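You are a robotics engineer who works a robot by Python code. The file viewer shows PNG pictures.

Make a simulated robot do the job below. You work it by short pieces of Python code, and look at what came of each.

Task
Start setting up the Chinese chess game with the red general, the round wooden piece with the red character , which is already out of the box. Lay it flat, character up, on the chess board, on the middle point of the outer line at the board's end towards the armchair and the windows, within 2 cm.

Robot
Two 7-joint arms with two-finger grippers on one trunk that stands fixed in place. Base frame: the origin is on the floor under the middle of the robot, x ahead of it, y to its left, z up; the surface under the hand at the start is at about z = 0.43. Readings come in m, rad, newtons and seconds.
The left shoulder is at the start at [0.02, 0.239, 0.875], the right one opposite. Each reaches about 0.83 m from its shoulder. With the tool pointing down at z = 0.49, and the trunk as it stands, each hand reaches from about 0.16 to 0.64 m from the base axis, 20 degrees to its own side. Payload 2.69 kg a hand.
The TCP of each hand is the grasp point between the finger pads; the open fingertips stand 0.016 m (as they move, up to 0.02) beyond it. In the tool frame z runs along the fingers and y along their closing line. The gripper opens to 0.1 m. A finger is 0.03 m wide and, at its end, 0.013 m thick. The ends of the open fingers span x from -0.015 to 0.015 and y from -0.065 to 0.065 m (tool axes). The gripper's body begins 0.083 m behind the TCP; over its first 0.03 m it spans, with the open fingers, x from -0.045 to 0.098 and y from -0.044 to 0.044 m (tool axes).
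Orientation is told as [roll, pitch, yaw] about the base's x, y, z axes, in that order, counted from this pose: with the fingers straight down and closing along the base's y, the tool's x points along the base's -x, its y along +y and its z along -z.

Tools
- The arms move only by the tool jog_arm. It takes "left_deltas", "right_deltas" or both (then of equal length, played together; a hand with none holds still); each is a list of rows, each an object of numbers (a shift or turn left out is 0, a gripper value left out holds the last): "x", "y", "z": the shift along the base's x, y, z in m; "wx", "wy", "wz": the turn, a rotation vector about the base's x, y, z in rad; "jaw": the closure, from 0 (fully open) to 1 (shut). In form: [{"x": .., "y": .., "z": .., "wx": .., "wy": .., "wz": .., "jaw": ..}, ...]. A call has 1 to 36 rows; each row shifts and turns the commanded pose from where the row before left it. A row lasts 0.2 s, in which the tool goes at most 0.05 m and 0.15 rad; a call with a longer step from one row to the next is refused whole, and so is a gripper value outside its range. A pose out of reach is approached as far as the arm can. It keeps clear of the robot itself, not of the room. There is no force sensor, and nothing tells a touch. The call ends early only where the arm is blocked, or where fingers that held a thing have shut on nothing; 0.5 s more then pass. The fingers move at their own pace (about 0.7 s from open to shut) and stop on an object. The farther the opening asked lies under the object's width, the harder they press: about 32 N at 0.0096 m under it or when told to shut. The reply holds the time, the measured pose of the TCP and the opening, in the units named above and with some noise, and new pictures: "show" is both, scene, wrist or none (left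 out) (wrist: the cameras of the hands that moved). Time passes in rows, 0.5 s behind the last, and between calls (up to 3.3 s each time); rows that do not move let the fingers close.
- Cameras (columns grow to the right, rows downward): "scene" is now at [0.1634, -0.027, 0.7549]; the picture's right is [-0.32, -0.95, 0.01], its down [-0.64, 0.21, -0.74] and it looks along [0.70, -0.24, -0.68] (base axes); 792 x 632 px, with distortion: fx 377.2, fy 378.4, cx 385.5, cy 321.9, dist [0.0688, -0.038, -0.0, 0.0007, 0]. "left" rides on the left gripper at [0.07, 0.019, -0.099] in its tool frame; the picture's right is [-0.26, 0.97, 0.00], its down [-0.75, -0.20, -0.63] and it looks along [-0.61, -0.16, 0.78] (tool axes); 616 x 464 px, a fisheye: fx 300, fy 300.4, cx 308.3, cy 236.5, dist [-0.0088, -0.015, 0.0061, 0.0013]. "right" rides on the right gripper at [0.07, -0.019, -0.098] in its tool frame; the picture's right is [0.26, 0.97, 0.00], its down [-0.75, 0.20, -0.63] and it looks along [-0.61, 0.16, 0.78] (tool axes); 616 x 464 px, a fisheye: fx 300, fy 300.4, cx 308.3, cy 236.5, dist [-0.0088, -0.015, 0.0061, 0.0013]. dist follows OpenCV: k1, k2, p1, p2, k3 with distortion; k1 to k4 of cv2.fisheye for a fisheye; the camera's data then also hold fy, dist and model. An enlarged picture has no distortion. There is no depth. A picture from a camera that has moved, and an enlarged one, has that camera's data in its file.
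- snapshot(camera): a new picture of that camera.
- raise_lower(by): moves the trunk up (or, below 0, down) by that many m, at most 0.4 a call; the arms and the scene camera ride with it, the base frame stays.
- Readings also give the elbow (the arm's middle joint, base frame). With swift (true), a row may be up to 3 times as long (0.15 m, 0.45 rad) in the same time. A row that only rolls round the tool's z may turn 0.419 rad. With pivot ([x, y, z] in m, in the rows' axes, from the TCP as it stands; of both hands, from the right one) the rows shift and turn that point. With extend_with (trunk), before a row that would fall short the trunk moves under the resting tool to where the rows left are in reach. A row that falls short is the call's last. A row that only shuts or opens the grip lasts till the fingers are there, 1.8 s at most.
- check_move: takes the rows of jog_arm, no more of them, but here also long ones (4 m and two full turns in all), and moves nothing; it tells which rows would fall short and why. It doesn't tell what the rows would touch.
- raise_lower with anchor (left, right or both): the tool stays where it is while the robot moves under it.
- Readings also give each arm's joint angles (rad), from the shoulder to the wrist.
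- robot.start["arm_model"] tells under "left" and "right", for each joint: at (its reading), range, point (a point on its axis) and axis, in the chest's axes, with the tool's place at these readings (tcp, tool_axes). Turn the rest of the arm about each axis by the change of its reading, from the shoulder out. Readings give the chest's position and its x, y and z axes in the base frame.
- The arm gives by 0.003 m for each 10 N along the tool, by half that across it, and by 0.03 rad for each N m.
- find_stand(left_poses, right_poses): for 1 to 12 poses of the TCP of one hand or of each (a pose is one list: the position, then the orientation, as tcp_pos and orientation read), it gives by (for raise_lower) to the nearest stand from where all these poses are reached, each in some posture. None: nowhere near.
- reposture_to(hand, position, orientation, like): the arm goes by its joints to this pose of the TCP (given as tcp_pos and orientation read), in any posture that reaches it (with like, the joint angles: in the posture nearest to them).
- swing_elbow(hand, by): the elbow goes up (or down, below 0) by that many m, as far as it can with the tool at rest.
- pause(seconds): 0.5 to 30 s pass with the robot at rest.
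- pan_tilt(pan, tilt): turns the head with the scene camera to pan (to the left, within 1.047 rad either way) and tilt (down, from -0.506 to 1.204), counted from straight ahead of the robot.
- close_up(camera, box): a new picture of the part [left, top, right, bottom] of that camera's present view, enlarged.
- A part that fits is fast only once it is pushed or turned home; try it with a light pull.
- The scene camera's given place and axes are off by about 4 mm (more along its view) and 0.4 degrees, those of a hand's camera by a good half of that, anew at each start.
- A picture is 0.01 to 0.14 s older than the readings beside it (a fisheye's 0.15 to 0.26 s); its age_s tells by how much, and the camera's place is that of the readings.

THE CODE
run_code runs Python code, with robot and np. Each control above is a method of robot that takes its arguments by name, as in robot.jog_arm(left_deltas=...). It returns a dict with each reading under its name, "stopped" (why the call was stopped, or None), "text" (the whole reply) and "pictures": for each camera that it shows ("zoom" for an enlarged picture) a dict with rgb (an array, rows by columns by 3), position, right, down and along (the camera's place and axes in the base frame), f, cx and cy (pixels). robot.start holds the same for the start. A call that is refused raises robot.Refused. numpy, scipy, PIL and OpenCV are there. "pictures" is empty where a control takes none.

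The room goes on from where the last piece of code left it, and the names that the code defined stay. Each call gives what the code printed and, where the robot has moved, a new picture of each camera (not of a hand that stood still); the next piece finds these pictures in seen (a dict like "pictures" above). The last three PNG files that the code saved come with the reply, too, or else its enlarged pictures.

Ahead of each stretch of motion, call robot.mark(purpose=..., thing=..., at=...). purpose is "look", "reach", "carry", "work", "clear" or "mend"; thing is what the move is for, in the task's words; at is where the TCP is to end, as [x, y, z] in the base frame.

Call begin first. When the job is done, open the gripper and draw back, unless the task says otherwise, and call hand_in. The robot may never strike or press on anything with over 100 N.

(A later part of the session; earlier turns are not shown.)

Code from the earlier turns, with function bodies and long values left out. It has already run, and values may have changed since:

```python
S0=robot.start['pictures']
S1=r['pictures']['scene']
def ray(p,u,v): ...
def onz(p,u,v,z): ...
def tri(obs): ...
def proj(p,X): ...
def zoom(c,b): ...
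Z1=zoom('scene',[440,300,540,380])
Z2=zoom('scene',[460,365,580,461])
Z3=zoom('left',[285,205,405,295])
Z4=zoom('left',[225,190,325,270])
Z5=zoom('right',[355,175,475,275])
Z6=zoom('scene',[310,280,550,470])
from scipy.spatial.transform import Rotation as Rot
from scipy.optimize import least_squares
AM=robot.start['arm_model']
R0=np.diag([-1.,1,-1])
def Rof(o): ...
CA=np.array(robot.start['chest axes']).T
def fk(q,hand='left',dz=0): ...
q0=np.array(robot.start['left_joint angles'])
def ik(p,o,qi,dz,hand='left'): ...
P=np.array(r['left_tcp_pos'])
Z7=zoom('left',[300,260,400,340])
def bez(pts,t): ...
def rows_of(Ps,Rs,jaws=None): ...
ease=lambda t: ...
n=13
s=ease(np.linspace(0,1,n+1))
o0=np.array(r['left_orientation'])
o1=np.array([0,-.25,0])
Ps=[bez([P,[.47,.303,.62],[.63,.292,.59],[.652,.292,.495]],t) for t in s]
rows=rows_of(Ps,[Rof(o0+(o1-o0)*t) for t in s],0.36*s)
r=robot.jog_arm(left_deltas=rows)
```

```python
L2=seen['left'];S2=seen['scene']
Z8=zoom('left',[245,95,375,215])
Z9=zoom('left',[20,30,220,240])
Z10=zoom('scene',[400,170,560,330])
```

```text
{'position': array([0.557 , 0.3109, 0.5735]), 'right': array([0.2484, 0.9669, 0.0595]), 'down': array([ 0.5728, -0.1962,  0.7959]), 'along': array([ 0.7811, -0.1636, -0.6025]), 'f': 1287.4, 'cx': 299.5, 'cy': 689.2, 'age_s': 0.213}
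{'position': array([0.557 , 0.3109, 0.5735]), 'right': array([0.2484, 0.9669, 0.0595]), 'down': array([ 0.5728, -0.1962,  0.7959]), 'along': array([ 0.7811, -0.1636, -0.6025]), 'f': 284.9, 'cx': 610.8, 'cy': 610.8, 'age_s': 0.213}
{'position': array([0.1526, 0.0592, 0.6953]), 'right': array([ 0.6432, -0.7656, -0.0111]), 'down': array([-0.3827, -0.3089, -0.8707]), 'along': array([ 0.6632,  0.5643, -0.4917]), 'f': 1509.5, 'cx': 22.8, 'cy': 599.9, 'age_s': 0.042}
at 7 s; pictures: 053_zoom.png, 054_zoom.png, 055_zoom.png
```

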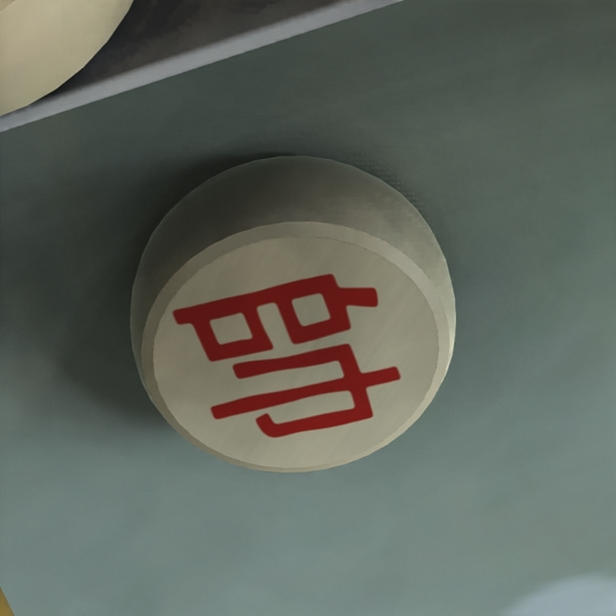

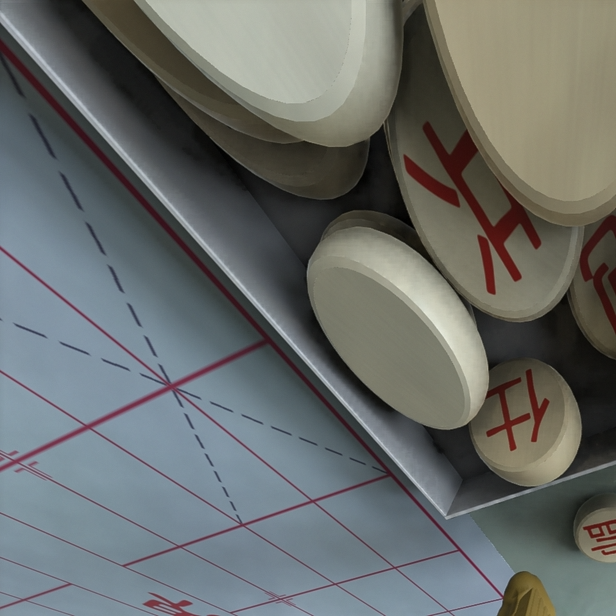

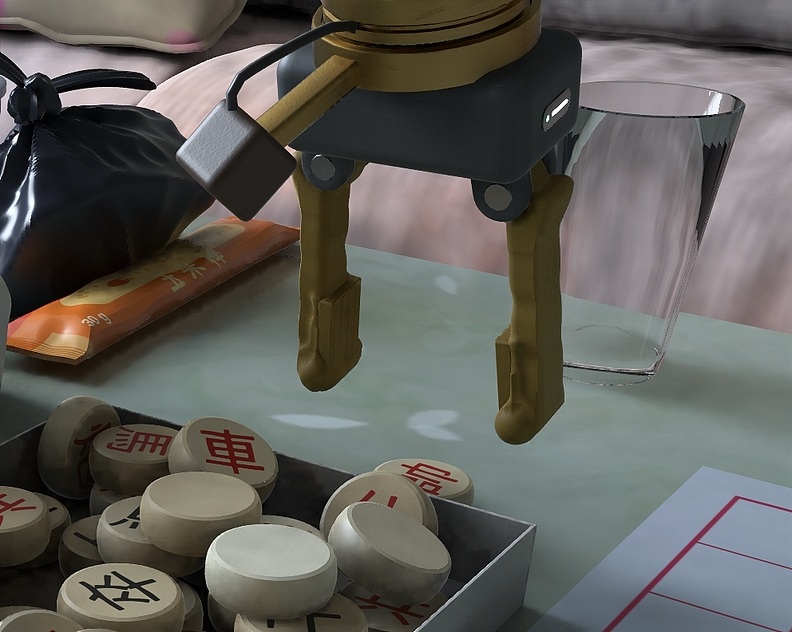

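```python
print('top',tri([(Z8,295,358),(Z3,286,401),(Z7,276,320)]))
print('feat',tri([(Z8,399,373),(Z3,322,408),(Z7,325,326)]),tri([(Z8,175,316),(Z3,249,388),(Z7,228,305)]))
print('palace',tri([(Z9,171,386),(Z4,149,346)]),tri([(Z9,171,386),(Z4,149,346),(Z5,147,323)]))
print('goal',tri([(Z9,268,342),(Z4,310,311)]))
print('pt',tri([(Z9,391,475),(Z4,367,439)]),tri([(Z9,460,550),(Z4,416,554),(Z5,155,570)]))
print('corner',tri([(Z9,448,517),(Z3,86,380)]))
print('board corner',tri([(Z7,43,504),(Z3,108,568)]))
for z in (.443,.445,.447):
    pts=np.array([onz(Z8,*q,z) for q in [(153,365),(437,335),(300,237),(290,467),(200,272),(400,273),(190,435),(400,425)]])
    s=least_squares(lambda c:np.linalg.norm(pts[:,:2]-c[:2],axis=1)-c[2],[.66,.29,.017]);print(z,s.x,np.abs(s.fun).max(), onz(Z8,131,310,z-.009),onz(Z8,456,312,z-.009),onz(Z8,265,158,z-.011))
print('tips',tri([(L2,219,197),(Z10,513,441)]),tri([(L2,400,154),(Z10,314,389)]))
```

```text
top (array([0.6526, 0.2928, 0.4513]), [np.float64(0.0005141325158992497), np.float64(0.00035119718492815995), np.float64(0.00047238911687778635)])
feat (array([0.6578, 0.3047, 0.4523]), [np.float64(4.703265085883277e-05), np.float64(0.00016635499550894526), np.float64(0.00012473429823826095)]) (array([0.6431, 0.2814, 0.4512]), [np.float64(0.0003548465815048195), np.float64(0.0003761319607423189), np.float64(0.00041622269738688533)])
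palace (array([0.5514, 0.1516, 0.4335]), [np.float64(0.00024462092617156), np.float64(0.0002446209261715508)]) (array([0.5522, 0.1488, 0.4301]), [np.float64(0.0011355773724075723), np.float64(0.002047557223123731), np.float64(0.0013970561906784529)])
goal (array([0.5513, 0.1989, 0.4337]), [np.float64(1.728168700096638e-05), np.float64(1.7281687000986673e-05)])
pt (array([0.6002, 0.1995, 0.4334]), [np.float64(0.00012351592251959187), np.float64(0.00012351592251958954)]) (array([0.6522, 0.1972, 0.4283]), [np.float64(0.0006067852778014077), np.float64(0.001711979249764439), np.float64(0.0016658928517212996)])
corner (array([0.6127, 0.2304, 0.4629]), [np.float64(0.00032253831151379553), np.float64(0.00032253831151357886)])
board corner (array([0.7432, 0.2027, 0.4371]), [np.float64(0.00014010677846059671), np.float64(0.00014010677846051453)])
0.443 [0.66   0.2919 0.0178] 0.00017494297908061604 [0.6528 0.2725 0.434 ] [0.6654 0.3128 0.434 ] [0.6387 0.2944 0.432 ]
0.445 [0.6584 0.2922 0.0175] 0.00017226183701349318 [0.6514 0.2731 0.436 ] [0.6638 0.3128 0.436 ] [0.6375 0.2947 0.434 ]
0.447 [0.6568 0.2925 0.0173] 0.0001695806113517495 [0.65   0.2736 0.438 ] [0.6622 0.3128 0.438 ] [0.6363 0.2949 0.436 ]
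tips (array([0.6452, 0.2492, 0.4746]), [np.float64(0.0029442557203950377), np.float64(0.0029442557203949427)]) (array([0.6439, 0.3327, 0.4756]), [np.float64(0.004410867950508893), np.float64(0.004410867950509002)])
at 7 s; pictures: none, as the robot has not moved
```

```python
from scipy.ndimage import map_coordinates, gaussian_filter
R2=robot.snapshot(camera='right')['pictures']['right']
Z11=robot.close_up(camera='right',box=[220,20,520,360])['pictures']['zoom']
views=[('s',S0['scene'],0),('s',S1,1),('s',Z2,1),('s',S2,2),('l',S0['left'],3),('l',Z4,4),('l',Z3,4),('l',Z7,5),('l',L2,6),('l',Z9,6),('r',S0['right'],7),('r',Z5,8),('r',R2,9),('r',Z11,9)]
def G(g,i,j):
    # i along x (-4..4), j ranks from the +y end (0..9)
    x0,y0,z,th,sx,sy=g
    a=np.asarray(i)*sx;b=-np.asarray(j)*sy
    return np.stack([x0+a*np.cos(th)-b*np.sin(th),y0+a*np.sin(th)+b*np.cos(th),z+0*a],-1)
def adj(p,e):
    q=dict(p);M=np.array([p['right'],p['down'],p['along']]).T
    q['position']=np.array(p['position'])+M@e[:3];M=M@Rot.from_rotvec(e[3:]).as_matrix()
    q['right'],q['down'],q['along']=M.T;return q
samp=[]
for j in range(10):
    for i in range(-4,4):
        for t in (.35,.65): samp.append((i+t,j,1,0))
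for i in range(-4,5):
    for j in range(9):
        if j==4 and abs(i)!=4: continue
        for t in (.35,.65): samp.append((i,j+t,0,1))
samp=np.array(samp,float)
x=np.r_[.554,.197,.43,.015,.049,.049,np.zeros(18+60)]
sig=np.r_[[.003,.003,.005]+[.005]*3,([.0018,.0018,.003]+[.003]*3)*2,([.0006]*3+[.0012]*3)*10]
def cam(x,v):
    k='slr'.index(v[0]);return adj(v[1],x[6+6*k:12+6*k]+x[24+6*v[2]:30+6*v[2]])
def detect(x,w):
    out=[]
    for v in views:
        p=cam(x,v);im=v[1]['rgb'].astype(float);red=gaussian_filter((im[...,0]-im[...,1])/(im.sum(2)/3+10),.7)
        ts=np.linspace(-w,w,61);res=[]
        for i,j,di,dj in samp:
            X=G(x[:6],i+ts*dj,j+ts*di)
            if ((X-p['position'])@p['along']).min()<.03: continue
            c=(X[30]-p['position']);
            if c@p['along']/np.linalg.norm(c)<(.55 if v[0]=='s' else .4): continue
            uv=proj(p,X)
            if uv.min()<2 or uv[:,0].max()>im.shape[1]-3 or uv[:,1].max()>im.shape[0]-3 or np.linalg.norm(uv[0]-uv[-1])<6: continue
            pr=map_coordinates(red,[uv[:,1],uv[:,0]],order=1);k=pr.argmax();base=max(pr[0],pr[-1])
            if base>-.05 or pr[k]-base<.06 or abs(pr[0]-pr[-1])>.04 or k<8 or k>52: continue
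            wt=np.clip(pr-(base+.4*(pr[k]-base)),0,None)
            res.append((i,j,di,dj,*(wt@uv/wt.sum())))
        out.append(np.array(res))
    return out
def resid(x,D):
    rr=[]
    for v,d in zip(views,D):
        if len(d)==0: continue
        p=cam(x,v);a=proj(p,G(x[:6],d[:,0],d[:,1]));b=proj(p,G(x[:6],d[:,0]+.05*d[:,2],d[:,1]+.05*d[:,3]))
        t=b-a;t/=np.linalg.norm(t,axis=1)[:,None];e=d[:,4:]-a
        rr.append((e[:,0]*t[:,1]-e[:,1]*t[:,0])/(.5 if 'model' in p else 1.2))
    return np.r_[np.concatenate(rr),x[6:]/sig]
for w in (.35,.3,.2):
    D=detect(x,w);s=least_squares(resid,x,args=(D,),loss='soft_l1',f_scale=2,x_scale=.002);x=s.x
    print([len(d) for d in D],x[:6],np.median(np.abs(s.fun)))
print(x[6:24].reshape(3,6));print(np.sqrt(np.diag(np.linalg.inv(s.jac.T@s.jac)))[:24])
C=lambda c,p,k:cam(x,(c,p,k))
print('top',tri([(C('l',Z8,6),295,358),(C('l',Z3,4),286,401),(C('l',Z7,5),276,320),(C('s',Z1,1),315,283)]))
print('tips',tri([(C('l',L2,6),219,197),(C('s',Z10,2),513,441)]),tri([(C('l',L2,6),400,154),(C('s',Z10,2),314,389)]))
print('corner',tri([(C('l',Z9,6),448,517),(C('l',Z3,4),86,380),(C('s',Z1,1),519,417)]))
for n,a,b in [('white',(441,279),(141,157)),('beige',(388,225),(290,180))]: print(n,tri([(C('s',Z6,1),*a),(C('l',Z3,4),*b)]))
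```

```text
[265, 159, 28, 123, 152, 29, 7, 0, 71, 41, 235, 21, 182, 154] [0.5527 0.1968 0.4292 0.0064 0.0492 0.048 ] 0.1686920426168452
[270, 159, 28, 123, 163, 29, 7, 0, 72, 43, 237, 23, 215, 159] [0.5528 0.1968 0.4292 0.0064 0.0493 0.048 ] 0.15736884550108451
[268, 158, 30, 120, 153, 32, 7, 0, 77, 47, 247, 25, 218, 163] [0.5528 0.1969 0.4291 0.0064 0.0493 0.048 ] 0.15805349535883018
[[-0.0005  0.0023  0.0045 -0.0004 -0.0032 -0.0035]
 [-0.0013 -0.0007  0.0032 -0.0014  0.0007  0.0031]
 [ 0.      0.0021 -0.0023 -0.0002  0.0012 -0.0018]]
[0.0011 0.001  0.0018 0.0016 0.0001 0.0001 0.0007 0.0013 0.0012 0.0009
 0.0015 0.0012 0.0011 0.0012 0.0014 0.0011 0.0014 0.0015 0.0009 0.0011
 0.0014 0.0009 0.0013 0.0014]
top (array([0.6591, 0.2902, 0.4438]), [np.float64(0.0005750762682941737), np.float64(0.0007042295196948408), np.float64(0.0015076570686398014), np.float64(0.0006360019496962303)])
tips (array([0.643 , 0.2506, 0.4739]), [np.float64(0.0006334322636262078), np.float64(0.0006334322636262715)]) (array([0.6438, 0.3331, 0.4729]), [np.float64(0.0013677374952166164), np.float64(0.001367737495216644)])
corner (array([0.6154, 0.2277, 0.4588]), [np.float64(0.00032579356560632805), np.float64(0.00022472437881577222), np.float64(0.0005501092453060937)])
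white (array([0.5179, 0.2721, 0.4745]), [np.float64(0.000338151398355672), np.float64(0.00033815139835565605)])
beige (array([0.5379, 0.3118, 0.4737]), [np.float64(0.00028166742969114864), np.float64(0.0002816674296911669)])
at 7 s; pictures: 057_zoom.png
```

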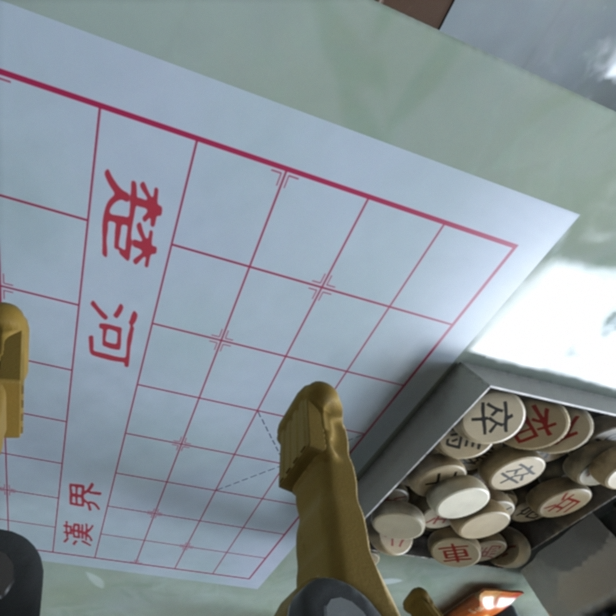

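```python
xb=x.copy()
P=np.array(r['left_tcp_pos']);T=np.array([.6562,.2918,.4528])
n=6;s=ease(np.linspace(0,1,n+1))
Ps=[bez([P,[.656,.292,.475],T],t) for t in s]
robot.mark(purpose='reach',thing='red general',at=T.tolist())
r=robot.jog_arm(left_deltas=rows_of(Ps,[np.eye(3)]*(n+1)))
print(r['text'])
Z12=zoom('left',[180,130,450,330])
Z13=zoom('scene',[410,220,540,340])
```

```text
clock: 8.9
left_tcp_pos: [0.6569, 0.2924, 0.453]
left_orientation: [-0.004, -0.247, 0.001]
left_grip_width: 0.0643
left_joint angles: [1.74, 0.082, -0.042, 0.82, 0.086, -0.658, -0.145]
left_elbow: [0.3367, 0.2682, 0.8208]
right_tcp_pos: [0.4303, 0.0081, 0.5513]
right_orientation: [0.001, 0.001, 0.0]
right_grip_width: 0.0999
right_joint angles: [1.871, 0.131, 1.103, 1.628, 1.857, 1.143, -1.775]
right_elbow: [0.3349, -0.2538, 0.8793]
left joints allow a turn about the tool's z of: [3.142, -3.316]
trunk travel left (down, up): [-0.022, 0.668]
chest position: [0.0139, -0.0007, 0.7941]
chest axes: [[0.9998, 0.0, -0.0174], [0.0, 1.0, 0.0], [0.0174, 0.0, 0.9998]]
head pan, tilt: [0.698, 0.501]
{'position': array([0.5643, 0.311 , 0.5299]), 'right': array([0.2483, 0.9668, 0.0601]), 'down': array([ 0.5744, -0.1969,  0.7945]), 'along': array([ 0.78  , -0.1627, -0.6042]), 'f': 604.2, 'cx': 290.0, 'cy': 324.0, 'age_s': 0.22}
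{'position': array([0.1526, 0.0593, 0.6953]), 'right': array([ 0.6432, -0.7656, -0.0112]), 'down': array([-0.3828, -0.3089, -0.8707]), 'along': array([ 0.6631,  0.5643, -0.4917]), 'f': 2001.8, 'cx': -74.1, 'cy': 536.4, 'age_s': 0.015}
at 9 s; pictures: scene, left, 059_zoom.png, 060_zoom.png
```

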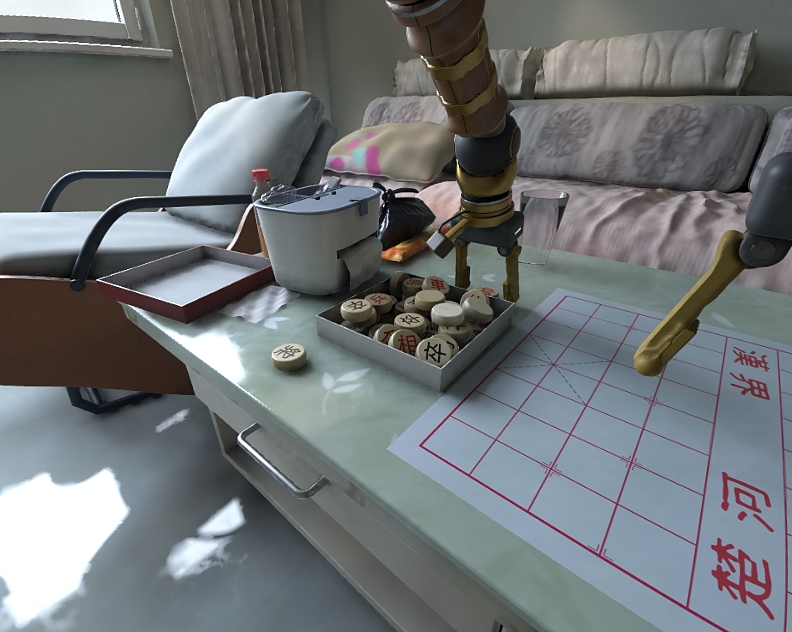

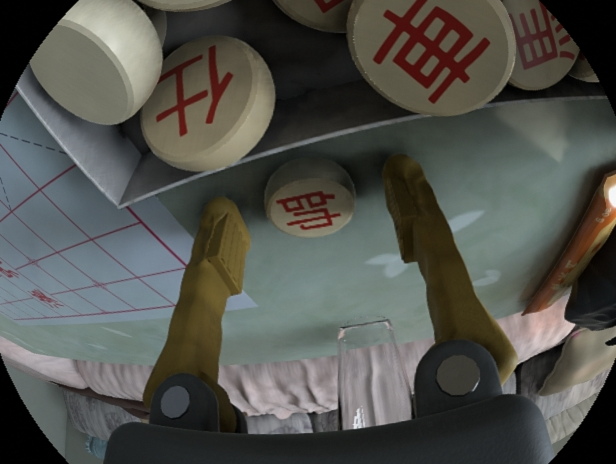

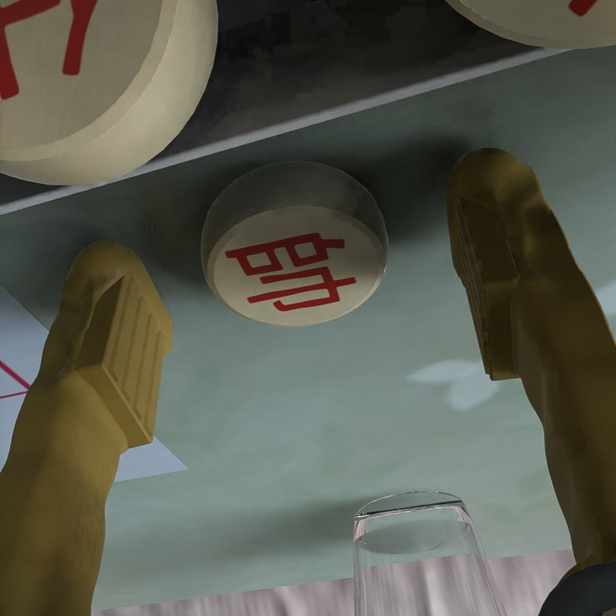

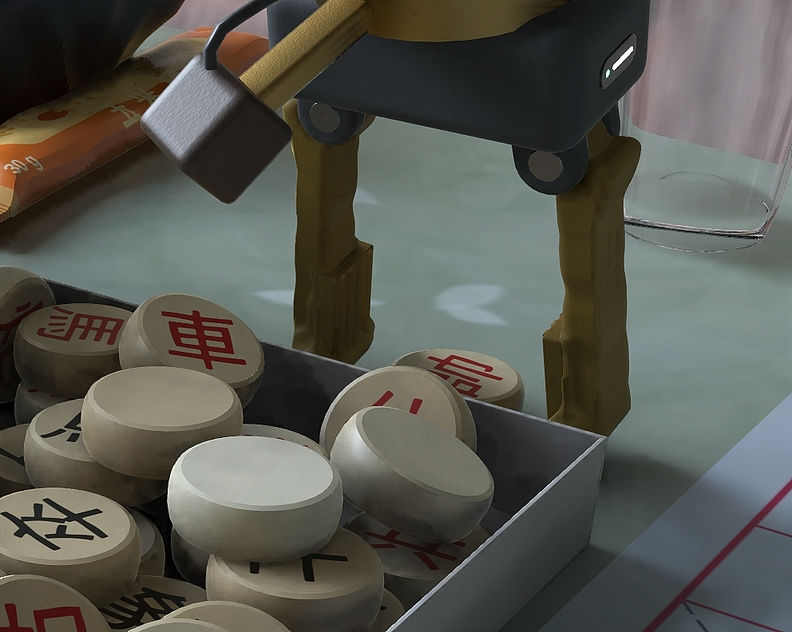

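```python
CL=lambda p:adj(p,xb[12:18]);CS=lambda p:adj(p,xb[6:12])
for nm,f in (('cal',CL),('raw',lambda p:p)):
    print(nm,'top',tri([(f(Z12),295,271),(f(Z8),295,358)]),tri([(f(Z12),355,280),(f(Z8),399,373)]),tri([(f(Z12),226,254),(f(Z8),175,316)]))
    print(' sheet corner',tri([(f(Z12),188,469),(f(Z3),167,591),(f(Z7),120,530),(f(L2),260,266)]))
    Rt=Rof(r['left_orientation']);Pt=np.array(r['left_tcp_pos'])
    def ony(u,v,y):
        o,d=ray(f(Z12),u,v);o2=Rt.T@(o-Pt);d2=Rt.T@d;t=(y-o2[1])/d2[1];return o2+t*d2,o+t*d
    for q in [(130,276),(168,345),(100,364),(152,441)]: print('  pad',ony(*q,-.032))
    for q in [(461,200),(486,288),(491,379)]: print('  pad+',ony(*q,.032))
    print('  centre',ony(295,271,-.001))
print(tri([(CL(Z12),355,280),(CL(Z8),399,373),(CS(Z13),428,357),(CL(Z3),322,408)]))
print(tri([(CL(Z12),188,469),(CS(Z10),704,467),(CL(Z3),167,591)]))
```

```text
cal top (array([0.6637, 0.2906, 0.4378]), [np.float64(0.000475750067813719), np.float64(0.0004757500678137685)]) (array([0.6674, 0.3031, 0.4408]), [np.float64(0.0004107560399345638), np.float64(0.00041075603993441414)]) (array([0.6517, 0.2786, 0.4398]), [np.float64(0.0005981103876537442), np.float64(0.0005981103876537051)])
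 sheet corner (array([0.7774, 0.2179, 0.4259]), [np.float64(0.0014731380026977196), np.float64(0.0002116425001436977), np.float64(0.0013032118551522752), np.float64(0.001800993744559672)])
  pad (array([ 0.0112, -0.032 ,  0.0063]), array([0.6476, 0.2604, 0.4442]))
  pad (array([-0.0085, -0.032 ,  0.0071]), array([0.6669, 0.2604, 0.4483]))
  pad (array([ 0.0109, -0.032 , -0.0194]), array([0.6416, 0.2605, 0.4692]))
  pad (array([-0.0107, -0.032 , -0.0185]), array([0.6628, 0.2605, 0.4737]))
  pad+ (array([ 0.0175,  0.032 , -0.0048]), array([0.6387, 0.3244, 0.4533]))
  pad+ (array([ 0.0097,  0.032 , -0.019 ]), array([0.6429, 0.3245, 0.4689]))
  pad+ (array([-0.0122,  0.032 , -0.0173]), array([0.6645, 0.3245, 0.4726]))
  centre (array([-0.002, -0.001,  0.015]), array([0.6625, 0.2913, 0.4389]))
raw top (array([0.6614, 0.2922, 0.4404]), [np.float64(0.0005313731330937294), np.float64(0.000531373133093772)]) (array([0.6651, 0.3047, 0.4435]), [np.float64(0.0004603415147007481), np.float64(0.00046034151470075073)]) (array([0.6496, 0.2802, 0.4424]), [np.float64(0.0006593247116243392), np.float64(0.0006593247116243265)])
 sheet corner (array([0.7746, 0.22  , 0.4288]), [np.float64(0.001516535773547449), np.float64(0.00011815651890977531), np.float64(0.001366588202701987), np.float64(0.0019326521131441418)])
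  pad (array([ 0.0106, -0.032 ,  0.0067]), array([0.6483, 0.2604, 0.4441]))
  pad (array([-0.0099, -0.032 ,  0.0076]), array([0.6684, 0.2604, 0.4482]))
  pad (array([ 0.0101, -0.032 , -0.0198]), array([0.6422, 0.2605, 0.4698]))
  pad (array([-0.0123, -0.032 , -0.0187]), array([0.6643, 0.2605, 0.4743]))
  pad+ (array([ 0.0242,  0.032 , -0.0168]), array([0.6293, 0.3244, 0.4633]))
  pad+ (array([ 0.0173,  0.032 , -0.0297]), array([0.6329, 0.3245, 0.4775]))
  pad+ (array([-0.002 ,  0.032 , -0.0283]), array([0.6519, 0.3245, 0.4809]))
  centre (array([-0.007 , -0.001 ,  0.0219]), array([0.6691, 0.2913, 0.4335]))
(array([0.6671, 0.3028, 0.4419]), [np.float64(0.0009222970366051867), np.float64(0.00040553069412546915), np.float64(0.00013938215991502958), np.float64(0.0010123769374118653)])
(array([0.7771, 0.2189, 0.4259]), [np.float64(0.0006465950587038525), np.float64(0.00035926159959443626), np.float64(0.0008717213673946707)])
at 9 s; pictures: none, as the robot has not moved
```

```python
R3=robot.snapshot(camera='right')['pictures']['right'];L3=seen['left'] if 'left' in seen else robot.snapshot(camera='left')['pictures']['left']
u,v=proj(R3,[.657,.27,.445])[0];print(u,v)
Z14=zoom('right',[int(u-30),int(v-30),int(u+30),int(v+30)])
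Z15=zoom('scene',[480,280,545,332])
Z16=zoom('scene',[620,305,720,385])
```

```text
442.0002219607276 341.8127277074411
{'position': array([ 0.3587, -0.0101,  0.6488]), 'right': array([-0.2573,  0.9663,  0.001 ]), 'down': array([0.7523, 0.1996, 0.6278]), 'along': array([ 0.6064,  0.1623, -0.7784]), 'f': 2076.5, 'cx': -766.5, 'cy': -534.6, 'age_s': 0.236}
{'position': array([0.1526, 0.0593, 0.6953]), 'right': array([ 0.6432, -0.7656, -0.0112]), 'down': array([-0.3828, -0.3089, -0.8707]), 'along': array([ 0.6631,  0.5643, -0.4917]), 'f': 4631.0, 'cx': -1148.1, 'cy': 509.7, 'age_s': 0.015}
{'position': array([0.1526, 0.0593, 0.6953]), 'right': array([ 0.6432, -0.7656, -0.0112]), 'down': array([-0.3828, -0.3089, -0.8707]), 'along': array([ 0.6631,  0.5643, -0.4917]), 'f': 3056.1, 'cx': -1846.2, 'cy': 133.4, 'age_s': 0.015}
at 9 s; pictures: 063_zoom.png, 064_zoom.png, 065_zoom.png
```

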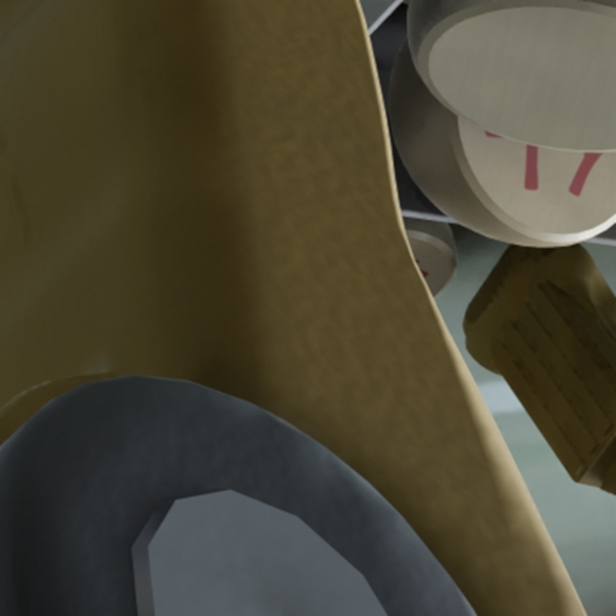

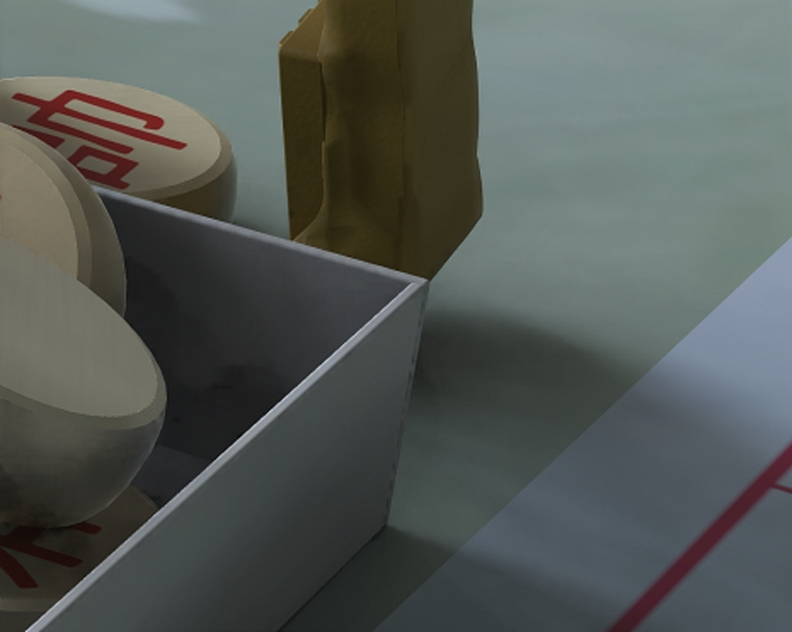

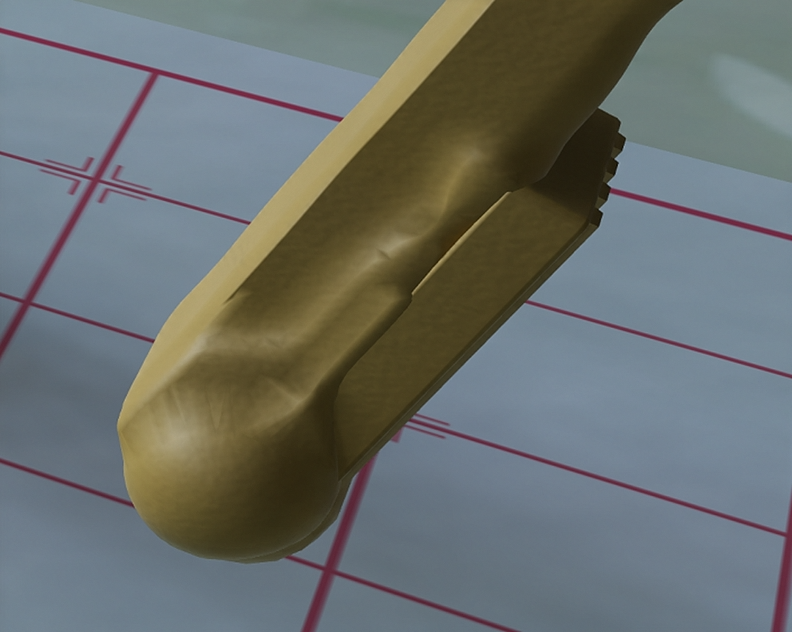

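```python
views=views[:14]+[('l',L3,10),('l',Z12,10),('s',Z13,2),('s',Z10,2),('r',R3,9)]
sig=np.r_[[.003,.003,.005]+[.005]*3,([.0018,.0018,.003]+[.003]*3)*2,([.0006]*3+[.0012]*3)*11]
V=dict(Z1=('s',Z1,1),Z3=('l',Z3,4),Z7=('l',Z7,5),Z8=('l',Z8,6),Z9=('l',Z9,6),Z12=('l',Z12,10),Z13=('s',Z13,2),Z15=('s',Z15,2),Z10=('s',Z10,2),L2=('l',L2,6),L3=('l',L3,10))
F=[[('Z12',355,280),('Z8',399,373),('Z3',322,408),('Z7',325,326),('Z15',17,95),('Z1',281,253)],
   [('Z12',249,299),('Z8',213,412),('Z3',257,417),('Z7',237,337),('Z15',184,147),('Z1',381,291)],
   [('Z12',226,254),('Z8',175,316),('Z3',249,388),('Z7',228,305),('Z1',345,321)],
   [('Z12',188,469),('Z10',704,467),('Z3',167,591),('Z7',120,530),('L2',260,266)],
   [('Z9',448,517),('Z3',86,380),('Z1',521,417),('Z7',13,306),('Z15',428,281),('L3',119,207)],
   [('Z12',406,378),('Z3',366,497),('Z7',377,420),('Z1',397,179),('Z13',508,323)],
   [('Z12',31,391),('Z3',108,568),('Z7',43,504),('Z10',737,497)]]
X0=np.array([tri([(V[n][1],u,v) for n,u,v in f])[0] for f in F])
x=np.r_[xb,np.zeros(6)];N=len(x)
def res2(y,D):
    x=y[:N];X=y[N:].reshape(-1,3)
    e=[(proj(cam(x,V[n]),Xi)[0]-[u,v])/(1.0 if 'model' in V[n][1] else 1.5) for f,Xi in zip(F,X) for n,u,v in f]
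    return np.r_[resid(x,D),np.ravel(e)]
y=np.r_[x,X0.ravel()]
for w in (.25,.2):
    D=detect(y[:N],w);s=least_squares(res2,y,args=(D,),loss='soft_l1',f_scale=2,x_scale=.002);y=s.x
print([len(d) for d in D],y[:6]);print(y[6:N].reshape(-1,6));print(y[N:].reshape(-1,3));print(s.fun[-74:].round(1))
x=y[:N]
zt=y[N:].reshape(-1,3)[:3,2].mean()
pts=np.array([onz(cam(x,V['Z8']),*q,zt) for q in [(153,365),(437,335),(300,237),(290,467),(200,272),(400,273),(190,435),(400,425)]])
print(least_squares(lambda c:np.linalg.norm(pts[:,:2]-c[:2],axis=1)-c[2],[.66,.29,.017]).x,zt)
Z17=zoom('scene',[260,332,320,380])
```

```text
[268, 158, 30, 120, 153, 32, 7, 0, 77, 47, 247, 25, 219, 163, 54, 0, 2, 10, 222] [0.5538 0.1978 0.4279 0.0072 0.0494 0.0481]
[[-0.0006  0.0027  0.005  -0.0003 -0.004  -0.004 ]
 [-0.0006 -0.001   0.0033 -0.0013  0.0011  0.0026]
 [ 0.0001  0.0022 -0.0014 -0.0003  0.0018 -0.0024]
 [ 0.      0.      0.     -0.0005  0.0002 -0.    ]
 [ 0.     -0.0003 -0.0003  0.0002 -0.0004  0.0001]
 [-0.0001  0.0003  0.0003  0.0003  0.     -0.0003]
 [ 0.0005  0.0004 -0.0001 -0.0009  0.0017 -0.0005]
 [-0.0001 -0.0003  0.0001  0.0007 -0.0001  0.0006]
 [-0.0001 -0.0009 -0.      0.0016 -0.0003  0.0003]
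 [ 0.0002 -0.0001  0.0011 -0.0003  0.0001  0.0008]
 [ 0.0003 -0.0001  0.0001 -0.0007 -0.0001  0.0004]
 [-0.0002 -0.0002  0.0003  0.0005 -0.0008  0.0001]
 [-0.      0.0006 -0.0004  0.0001  0.0012 -0.0008]
 [-0.0006  0.0007 -0.0008 -0.0012 -0.001  -0.0008]]
[[0.6677 0.3035 0.4411]
 [0.6662 0.2794 0.4414]
 [0.6505 0.2796 0.4419]
 [0.7747 0.2196 0.4268]
 [0.6168 0.2282 0.4579]
 [0.7373 0.3101 0.4265]
 [0.751  0.1991 0.4276]]
[-0.1 -0.4 -0.6  0.9  0.7 -0.4  0.2 -0.6 -0.2 -0.  -0.3  0.  -0.4 -0.
 -0.1 -0.   0.2  0.2  1.1  0.1  0.1 -0.4  0.1  1.  -0.   0.  -0.3  0.4
  0.1  0.4  0.3 -0.8 -0.4  0.1 -1.1 -1.   0.1 -0.5  0.5  0.2 -0.2  0.3
  1.1 -0.1 -0.5  1.1 -0.9  1.2 -0.4  0.9 -0.6  0.1 -0.7  0.1  0.7  0.9
 -0.7 -0.6 -0.1 -0.   0.3  0.8 -0.5 -0.6  0.3  0.9 52.4 41.7 -1.1 -1.
 -1.6 -0.9 -0.5  0.1]
[0.6617 0.2916 0.0176] 0.4414653718312587
{'position': array([0.1526, 0.0593, 0.6953]), 'right': array([ 0.6432, -0.7656, -0.0112]), 'down': array([-0.3828, -0.3089, -0.8707]), 'along': array([ 0.6631,  0.5643, -0.4917]), 'f': 4994.0, 'cx': 1653.9, 'cy': -132.3, 'age_s': 0.015}
at 9 s; pictures: 066_zoom.png
```

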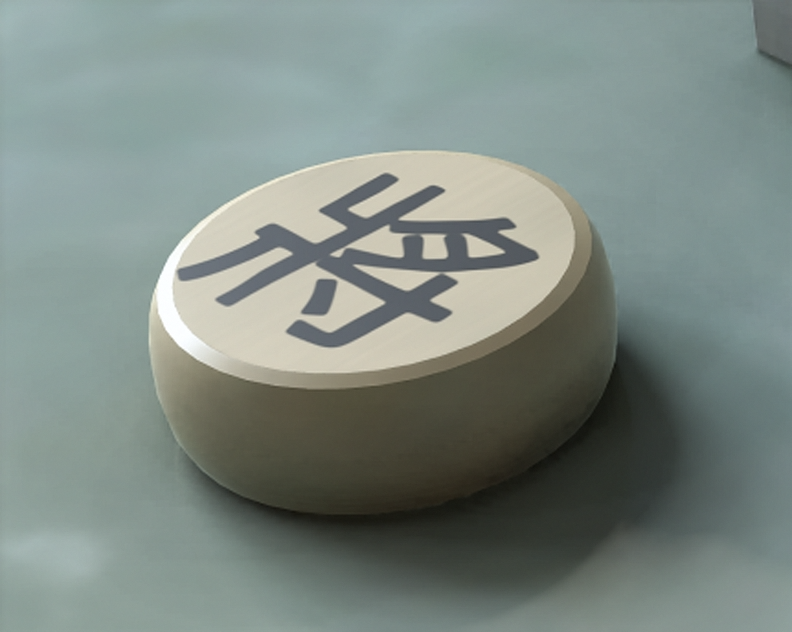

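```python
xb=x.copy()
robot.mark(purpose='reach',thing='red general',at=[.6607,.292,.4487])
r=robot.jog_arm(left_deltas=[dict(x=.0025,y=-.0003,z=-.002,jaw=.42),dict(x=.0015,z=-.0022,jaw=.5),dict(jaw=.56),dict(jaw=.66),dict(jaw=.66)])
print(r['text'])
Z18=zoom('left',[220,130,400,300])
```

```text
clock: 11.1
left_tcp_pos: [0.6607, 0.2931, 0.4516]
left_orientation: [0.0, -0.25, 0.001]
left_grip_width: 0.0404
left_joint angles: [1.716, 0.079, -0.044, 0.775, 0.086, -0.677, -0.138]
left_elbow: [0.3445, 0.2651, 0.8111]
right_tcp_pos: [0.4302, 0.0081, 0.5514]
right_orientation: [0.001, 0.001, 0.0]
right_grip_width: 0.0999
right_joint angles: [1.871, 0.131, 1.103, 1.627, 1.857, 1.143, -1.775]
right_elbow: [0.3349, -0.2538, 0.8793]
left joints allow a turn about the tool's z of: [3.142, -3.316]
trunk travel left (down, up): [-0.022, 0.668]
chest position: [0.0137, -0.0008, 0.7941]
chest axes: [[0.9999, 0.0, -0.017], [0.0, 1.0, 0.0001], [0.017, -0.0001, 0.9999]]
head pan, tilt: [0.698, 0.501]
{'position': array([0.5675, 0.309 , 0.5297]), 'right': array([0.2492, 0.9663, 0.0642]), 'down': array([ 0.5722, -0.2005,  0.7952]), 'along': array([ 0.7813, -0.1614, -0.6029]), 'f': 948.9, 'cx': 301.7, 'cy': 384.8, 'age_s': 0.211}
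at 11 s; pictures: scene, left, 068_zoom.png
```

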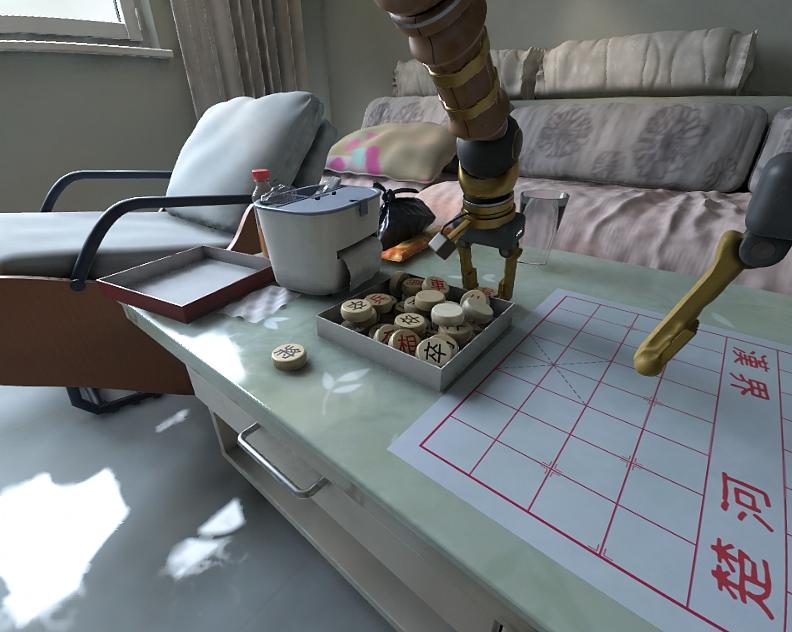

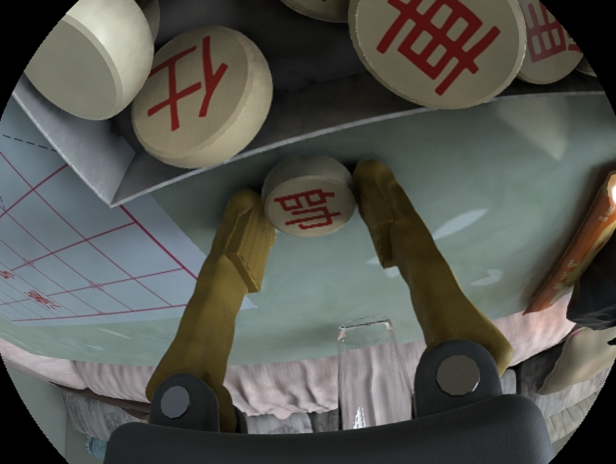

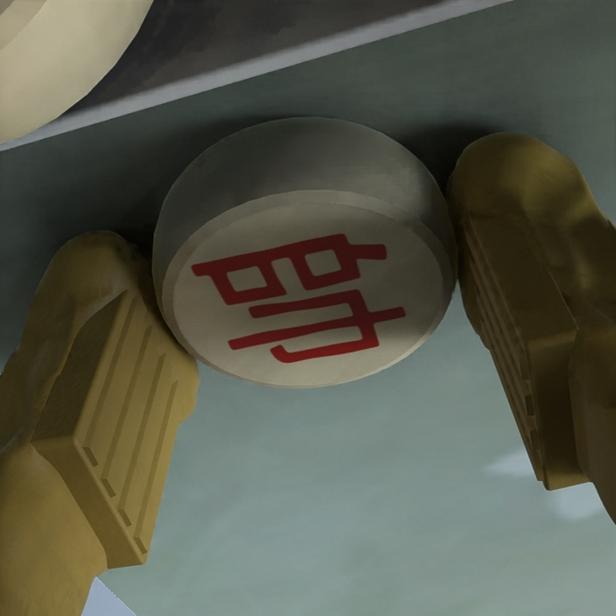

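```python
Pg=np.array(r['left_tcp_pos'])
robot.mark(purpose='carry',thing='red general',at=[.554,.197,.452])
r=robot.jog_arm(left_deltas=[dict(z=.005),dict(z=.011),dict(z=.016,x=-.001),dict(z=.014,x=-.002),dict(z=.007,x=-.002)])
print(r['text'])
Z19=zoom('left',[220,130,400,300])
Z20=zoom('scene',[440,230,540,310])
P=np.array(r['left_tcp_pos'])
n=16;s=np.linspace(0,1,n+1);s=.75*ease(s)+.25*s
def carry(yaw):
    Ps=[bez([P,[.64,.265,.545],[.575,.197,.54],[.554,.196,.485]],t) for t in s]
    return rows_of(Ps,[Rof([0,-.25,yaw*t]) for t in s]),Ps
rows,Ps=carry(1.55);print(np.array(Ps));print(robot.check_move(left_deltas=rows)['text'])
```

```text
clock: 12.5
left_tcp_pos: [0.6552, 0.2918, 0.5029]
left_orientation: [0.0, -0.25, 0.001]
left_grip_width: 0.0404
left_joint angles: [1.873, 0.077, -0.051, 0.929, 0.079, -0.679, -0.138]
left_elbow: [0.3369, 0.2635, 0.8616]
right_tcp_pos: [0.4303, 0.0082, 0.5513]
right_orientation: [0.001, 0.003, 0.0]
right_grip_width: 0.0999
right_joint angles: [1.871, 0.131, 1.103, 1.627, 1.857, 1.143, -1.775]
right_elbow: [0.3349, -0.2538, 0.8793]
left joints allow a turn about the tool's z of: [3.142, -3.491]
trunk travel left (down, up): [-0.022, 0.668]
chest position: [0.0139, -0.0007, 0.7941]
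chest axes: [[0.9998, 0.0, -0.0174], [0.0, 1.0, 0.0], [0.0174, 0.0, 0.9998]]
head pan, tilt: [0.698, 0.501]
{'position': array([0.5627, 0.3104, 0.5804]), 'right': array([0.2487, 0.9666, 0.0623]), 'down': array([ 0.5715, -0.1983,  0.7963]), 'along': array([ 0.782 , -0.1624, -0.6018]), 'f': 948.9, 'cx': 301.7, 'cy': 384.8, 'age_s': 0.217}
{'position': array([0.1526, 0.0593, 0.6953]), 'right': array([ 0.6433, -0.7656, -0.0112]), 'down': array([-0.3828, -0.3089, -0.8707]), 'along': array([ 0.6631,  0.5643, -0.4917]), 'f': 3004.8, 'cx': -428.3, 'cy': 725.7, 'age_s': 0.045}
[[0.6552 0.2918 0.5029]
 [0.654  0.2898 0.5059]
 [0.6517 0.2862 0.5103]
 [0.648  0.281  0.5157]
 [0.6427 0.274  0.521 ]
 [0.6357 0.2654 0.5257]
 [0.6271 0.2556 0.5291]
 [0.6173 0.245  0.5308]
 [0.6068 0.2342 0.5304]
 [0.5961 0.2241 0.5278]
 [0.5859 0.2151 0.5233]
 [0.5768 0.2078 0.5171]
 [0.569  0.2024 0.5098]
 [0.5629 0.1989 0.5021]
 [0.5585 0.197  0.4949]
 [0.5556 0.1962 0.4889]
 [0.554  0.196  0.485 ]]
every row is in reach
at 13 s; pictures: scene, left, 071_zoom.png, 072_zoom.png
```

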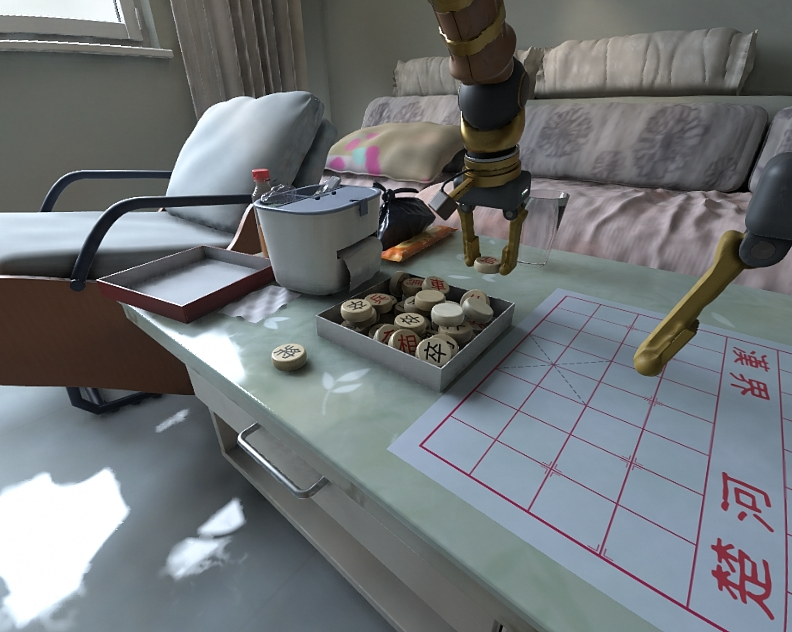

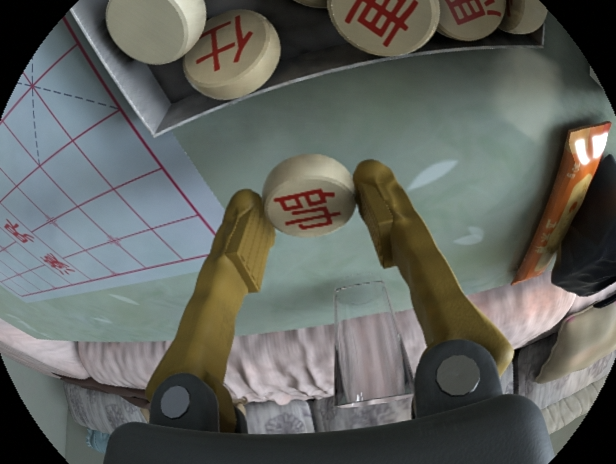

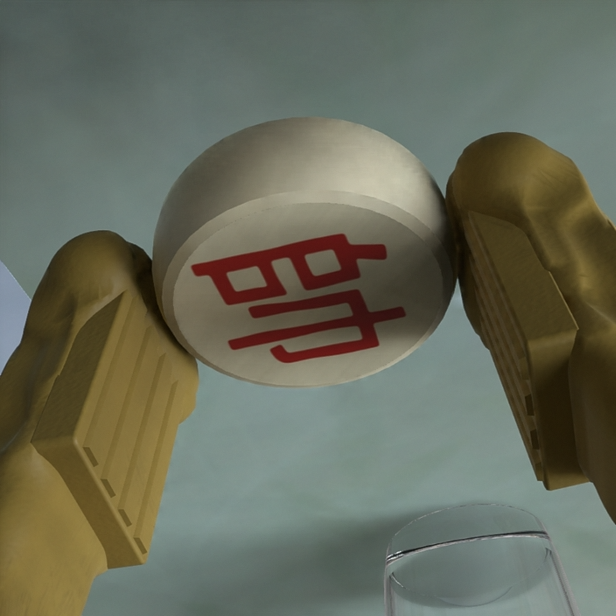

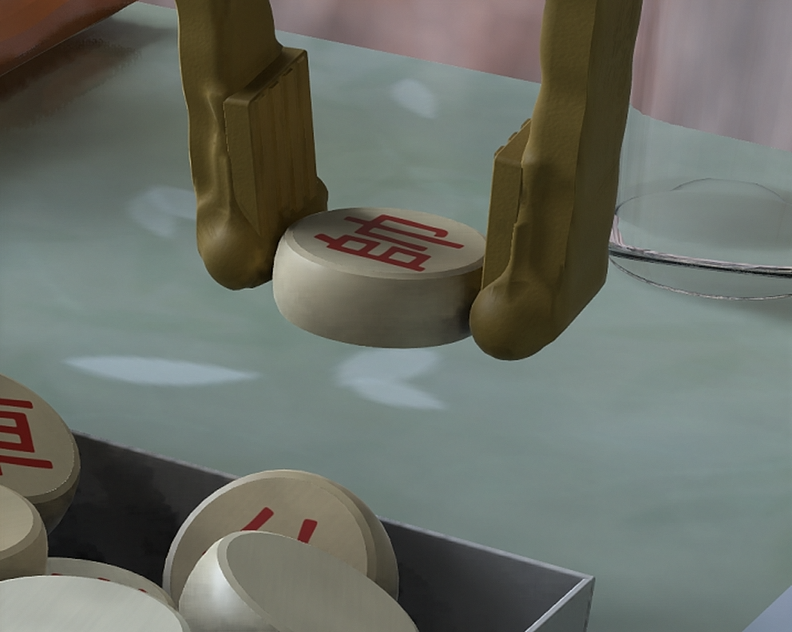

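```python
robot.mark(purpose='carry',thing='red general',at=[.554,.197,.452])
r=robot.jog_arm(left_deltas=rows)
print(r['text'])
Z21=zoom('left',[190,70,430,310])
Z22=zoom('scene',[450,290,590,402])
```

```text
clock: 17.0
left_tcp_pos: [0.5564, 0.1961, 0.4848]
left_orientation: [0.005, -0.251, 1.549]
left_grip_width: 0.0404
left_joint angles: [1.972, -0.147, 0.098, 1.227, -0.396, -0.808, 2.011]
left_elbow: [0.3272, 0.1892, 0.8923]
right_tcp_pos: [0.4303, 0.0083, 0.5513]
right_orientation: [0.001, 0.001, 0.0]
right_grip_width: 0.0999
right_joint angles: [1.871, 0.131, 1.103, 1.627, 1.855, 1.141, -1.775]
right_elbow: [0.3349, -0.2538, 0.8793]
left joints allow a turn about the tool's z of: [5.236, -1.222]
trunk travel left (down, up): [-0.022, 0.668]
chest position: [0.014, -0.0007, 0.7946]
chest axes: [[0.9998, 0.0, -0.0174], [0.0, 1.0, 0.0], [0.0174, 0.0, 0.9998]]
head pan, tilt: [0.698, 0.501]
{'position': array([0.5343, 0.1024, 0.5627]), 'right': array([-0.9606,  0.2698,  0.0668]), 'down': array([0.2147, 0.5674, 0.795 ]), 'along': array([ 0.1765,  0.778 , -0.6029]), 'f': 639.8, 'cx': 302.8, 'cy': 436.6, 'age_s': 0.21}
{'position': array([0.1526, 0.0592, 0.6958]), 'right': array([ 0.6432, -0.7656, -0.0112]), 'down': array([-0.3828, -0.3089, -0.8707]), 'along': array([ 0.6631,  0.5643, -0.4917]), 'f': 2145.7, 'cx': -358.1, 'cy': 180.3, 'age_s': 0.039}
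at 17 s; pictures: scene, left, 076_zoom.png, 077_zoom.png
```

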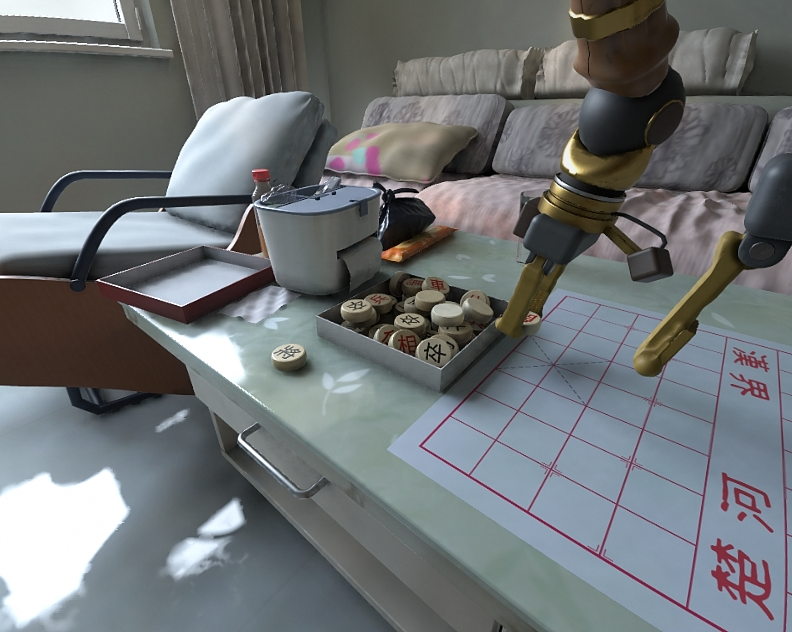

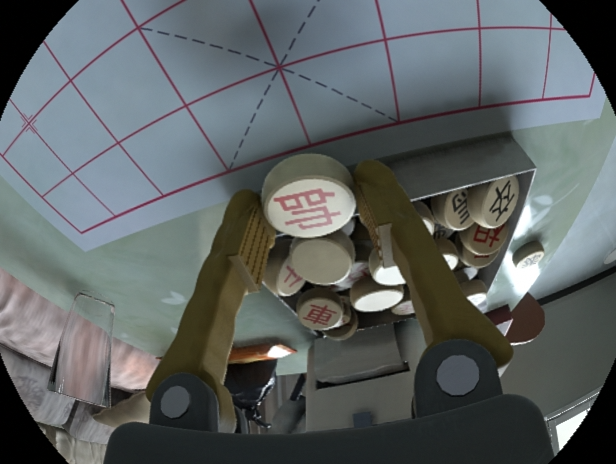

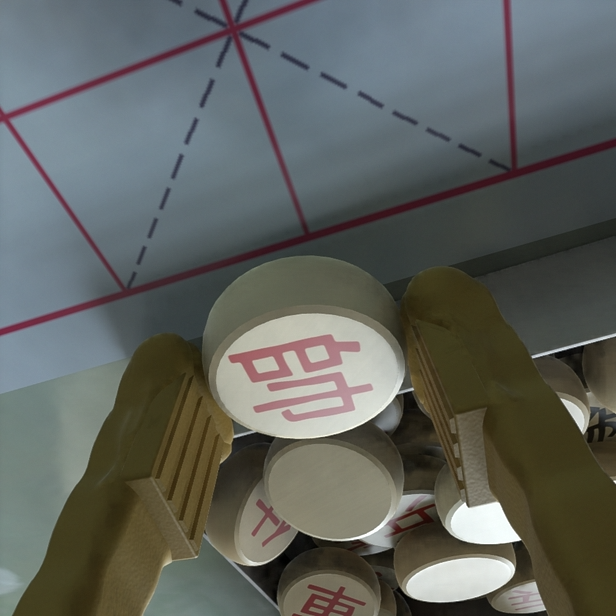

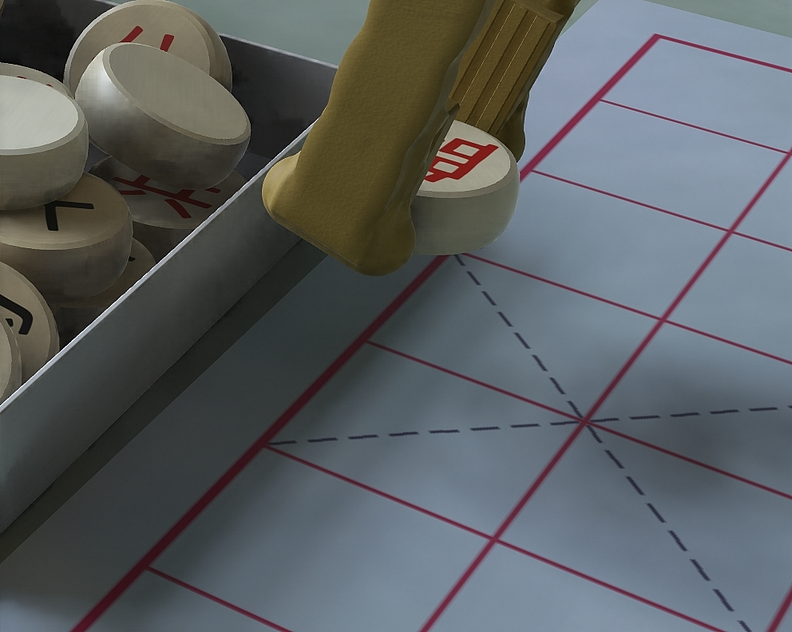

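```python
CL=lambda p:adj(p,xb[12:18]);CS=lambda p:adj(p,xb[6:12])
print('goal',tri([(CL(Z21),307,236),(CS(Z22),365,340)]),onz(CL(Z21),307,236,.428))
for z in (.426,.428,.43):
    a,b,c,d=[onz(CL(Z21),*q,z) for q in [(127,292),(514,173),(307,236),(232,30)]];print(z,np.linalg.norm(a-b)/2,np.linalg.norm(c-d),c)
print('feature',tri([(CL(Z21),230,358),(CS(Z22),497,146)]))
for z in (.473,.475,.477):
    pts=np.array([onz(CL(Z21),*q,z) for q in [(216,384),(397,368),(310,313),(305,436)]])
    print(z,least_squares(lambda c:np.linalg.norm(pts[:,:2]-c[:2],axis=1)-c[2],[.55,.2,.017]).x)
print('wall foot',onz(CL(Z21),560,262,.427),onz(CS(Z22),200,348,.427),'rim',onz(CL(Z21),570,348,.458),onz(CL(Z21),240,434,.458))
```

```text
goal (array([0.5506, 0.1958, 0.4303]), [np.float64(0.00033123489155095976), np.float64(0.0003312348915508775)]) [0.551  0.1978 0.428 ]
0.426 0.04969574832730674 0.0482001308992839 [0.5512 0.1992 0.426 ]
0.428 0.04895333648614414 0.04748006229925935 [0.551  0.1978 0.428 ]
0.43 0.04821092464498159 0.0467599936992349 [0.5507 0.1964 0.43  ]
feature (array([0.5647, 0.1815, 0.478 ]), [np.float64(0.000996086476134562), np.float64(0.0009960864761346894)])
0.473 [0.5548 0.1992 0.0183]
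0.475 [0.5544 0.197  0.0179]
0.477 [0.5539 0.1948 0.0175]
wall foot [0.49   0.2275 0.427 ] [0.5296 0.2235 0.427 ] rim [0.4972 0.2257 0.458 ] [0.5801 0.2292 0.458 ]
at 17 s; pictures: none, as the robot has not moved
```

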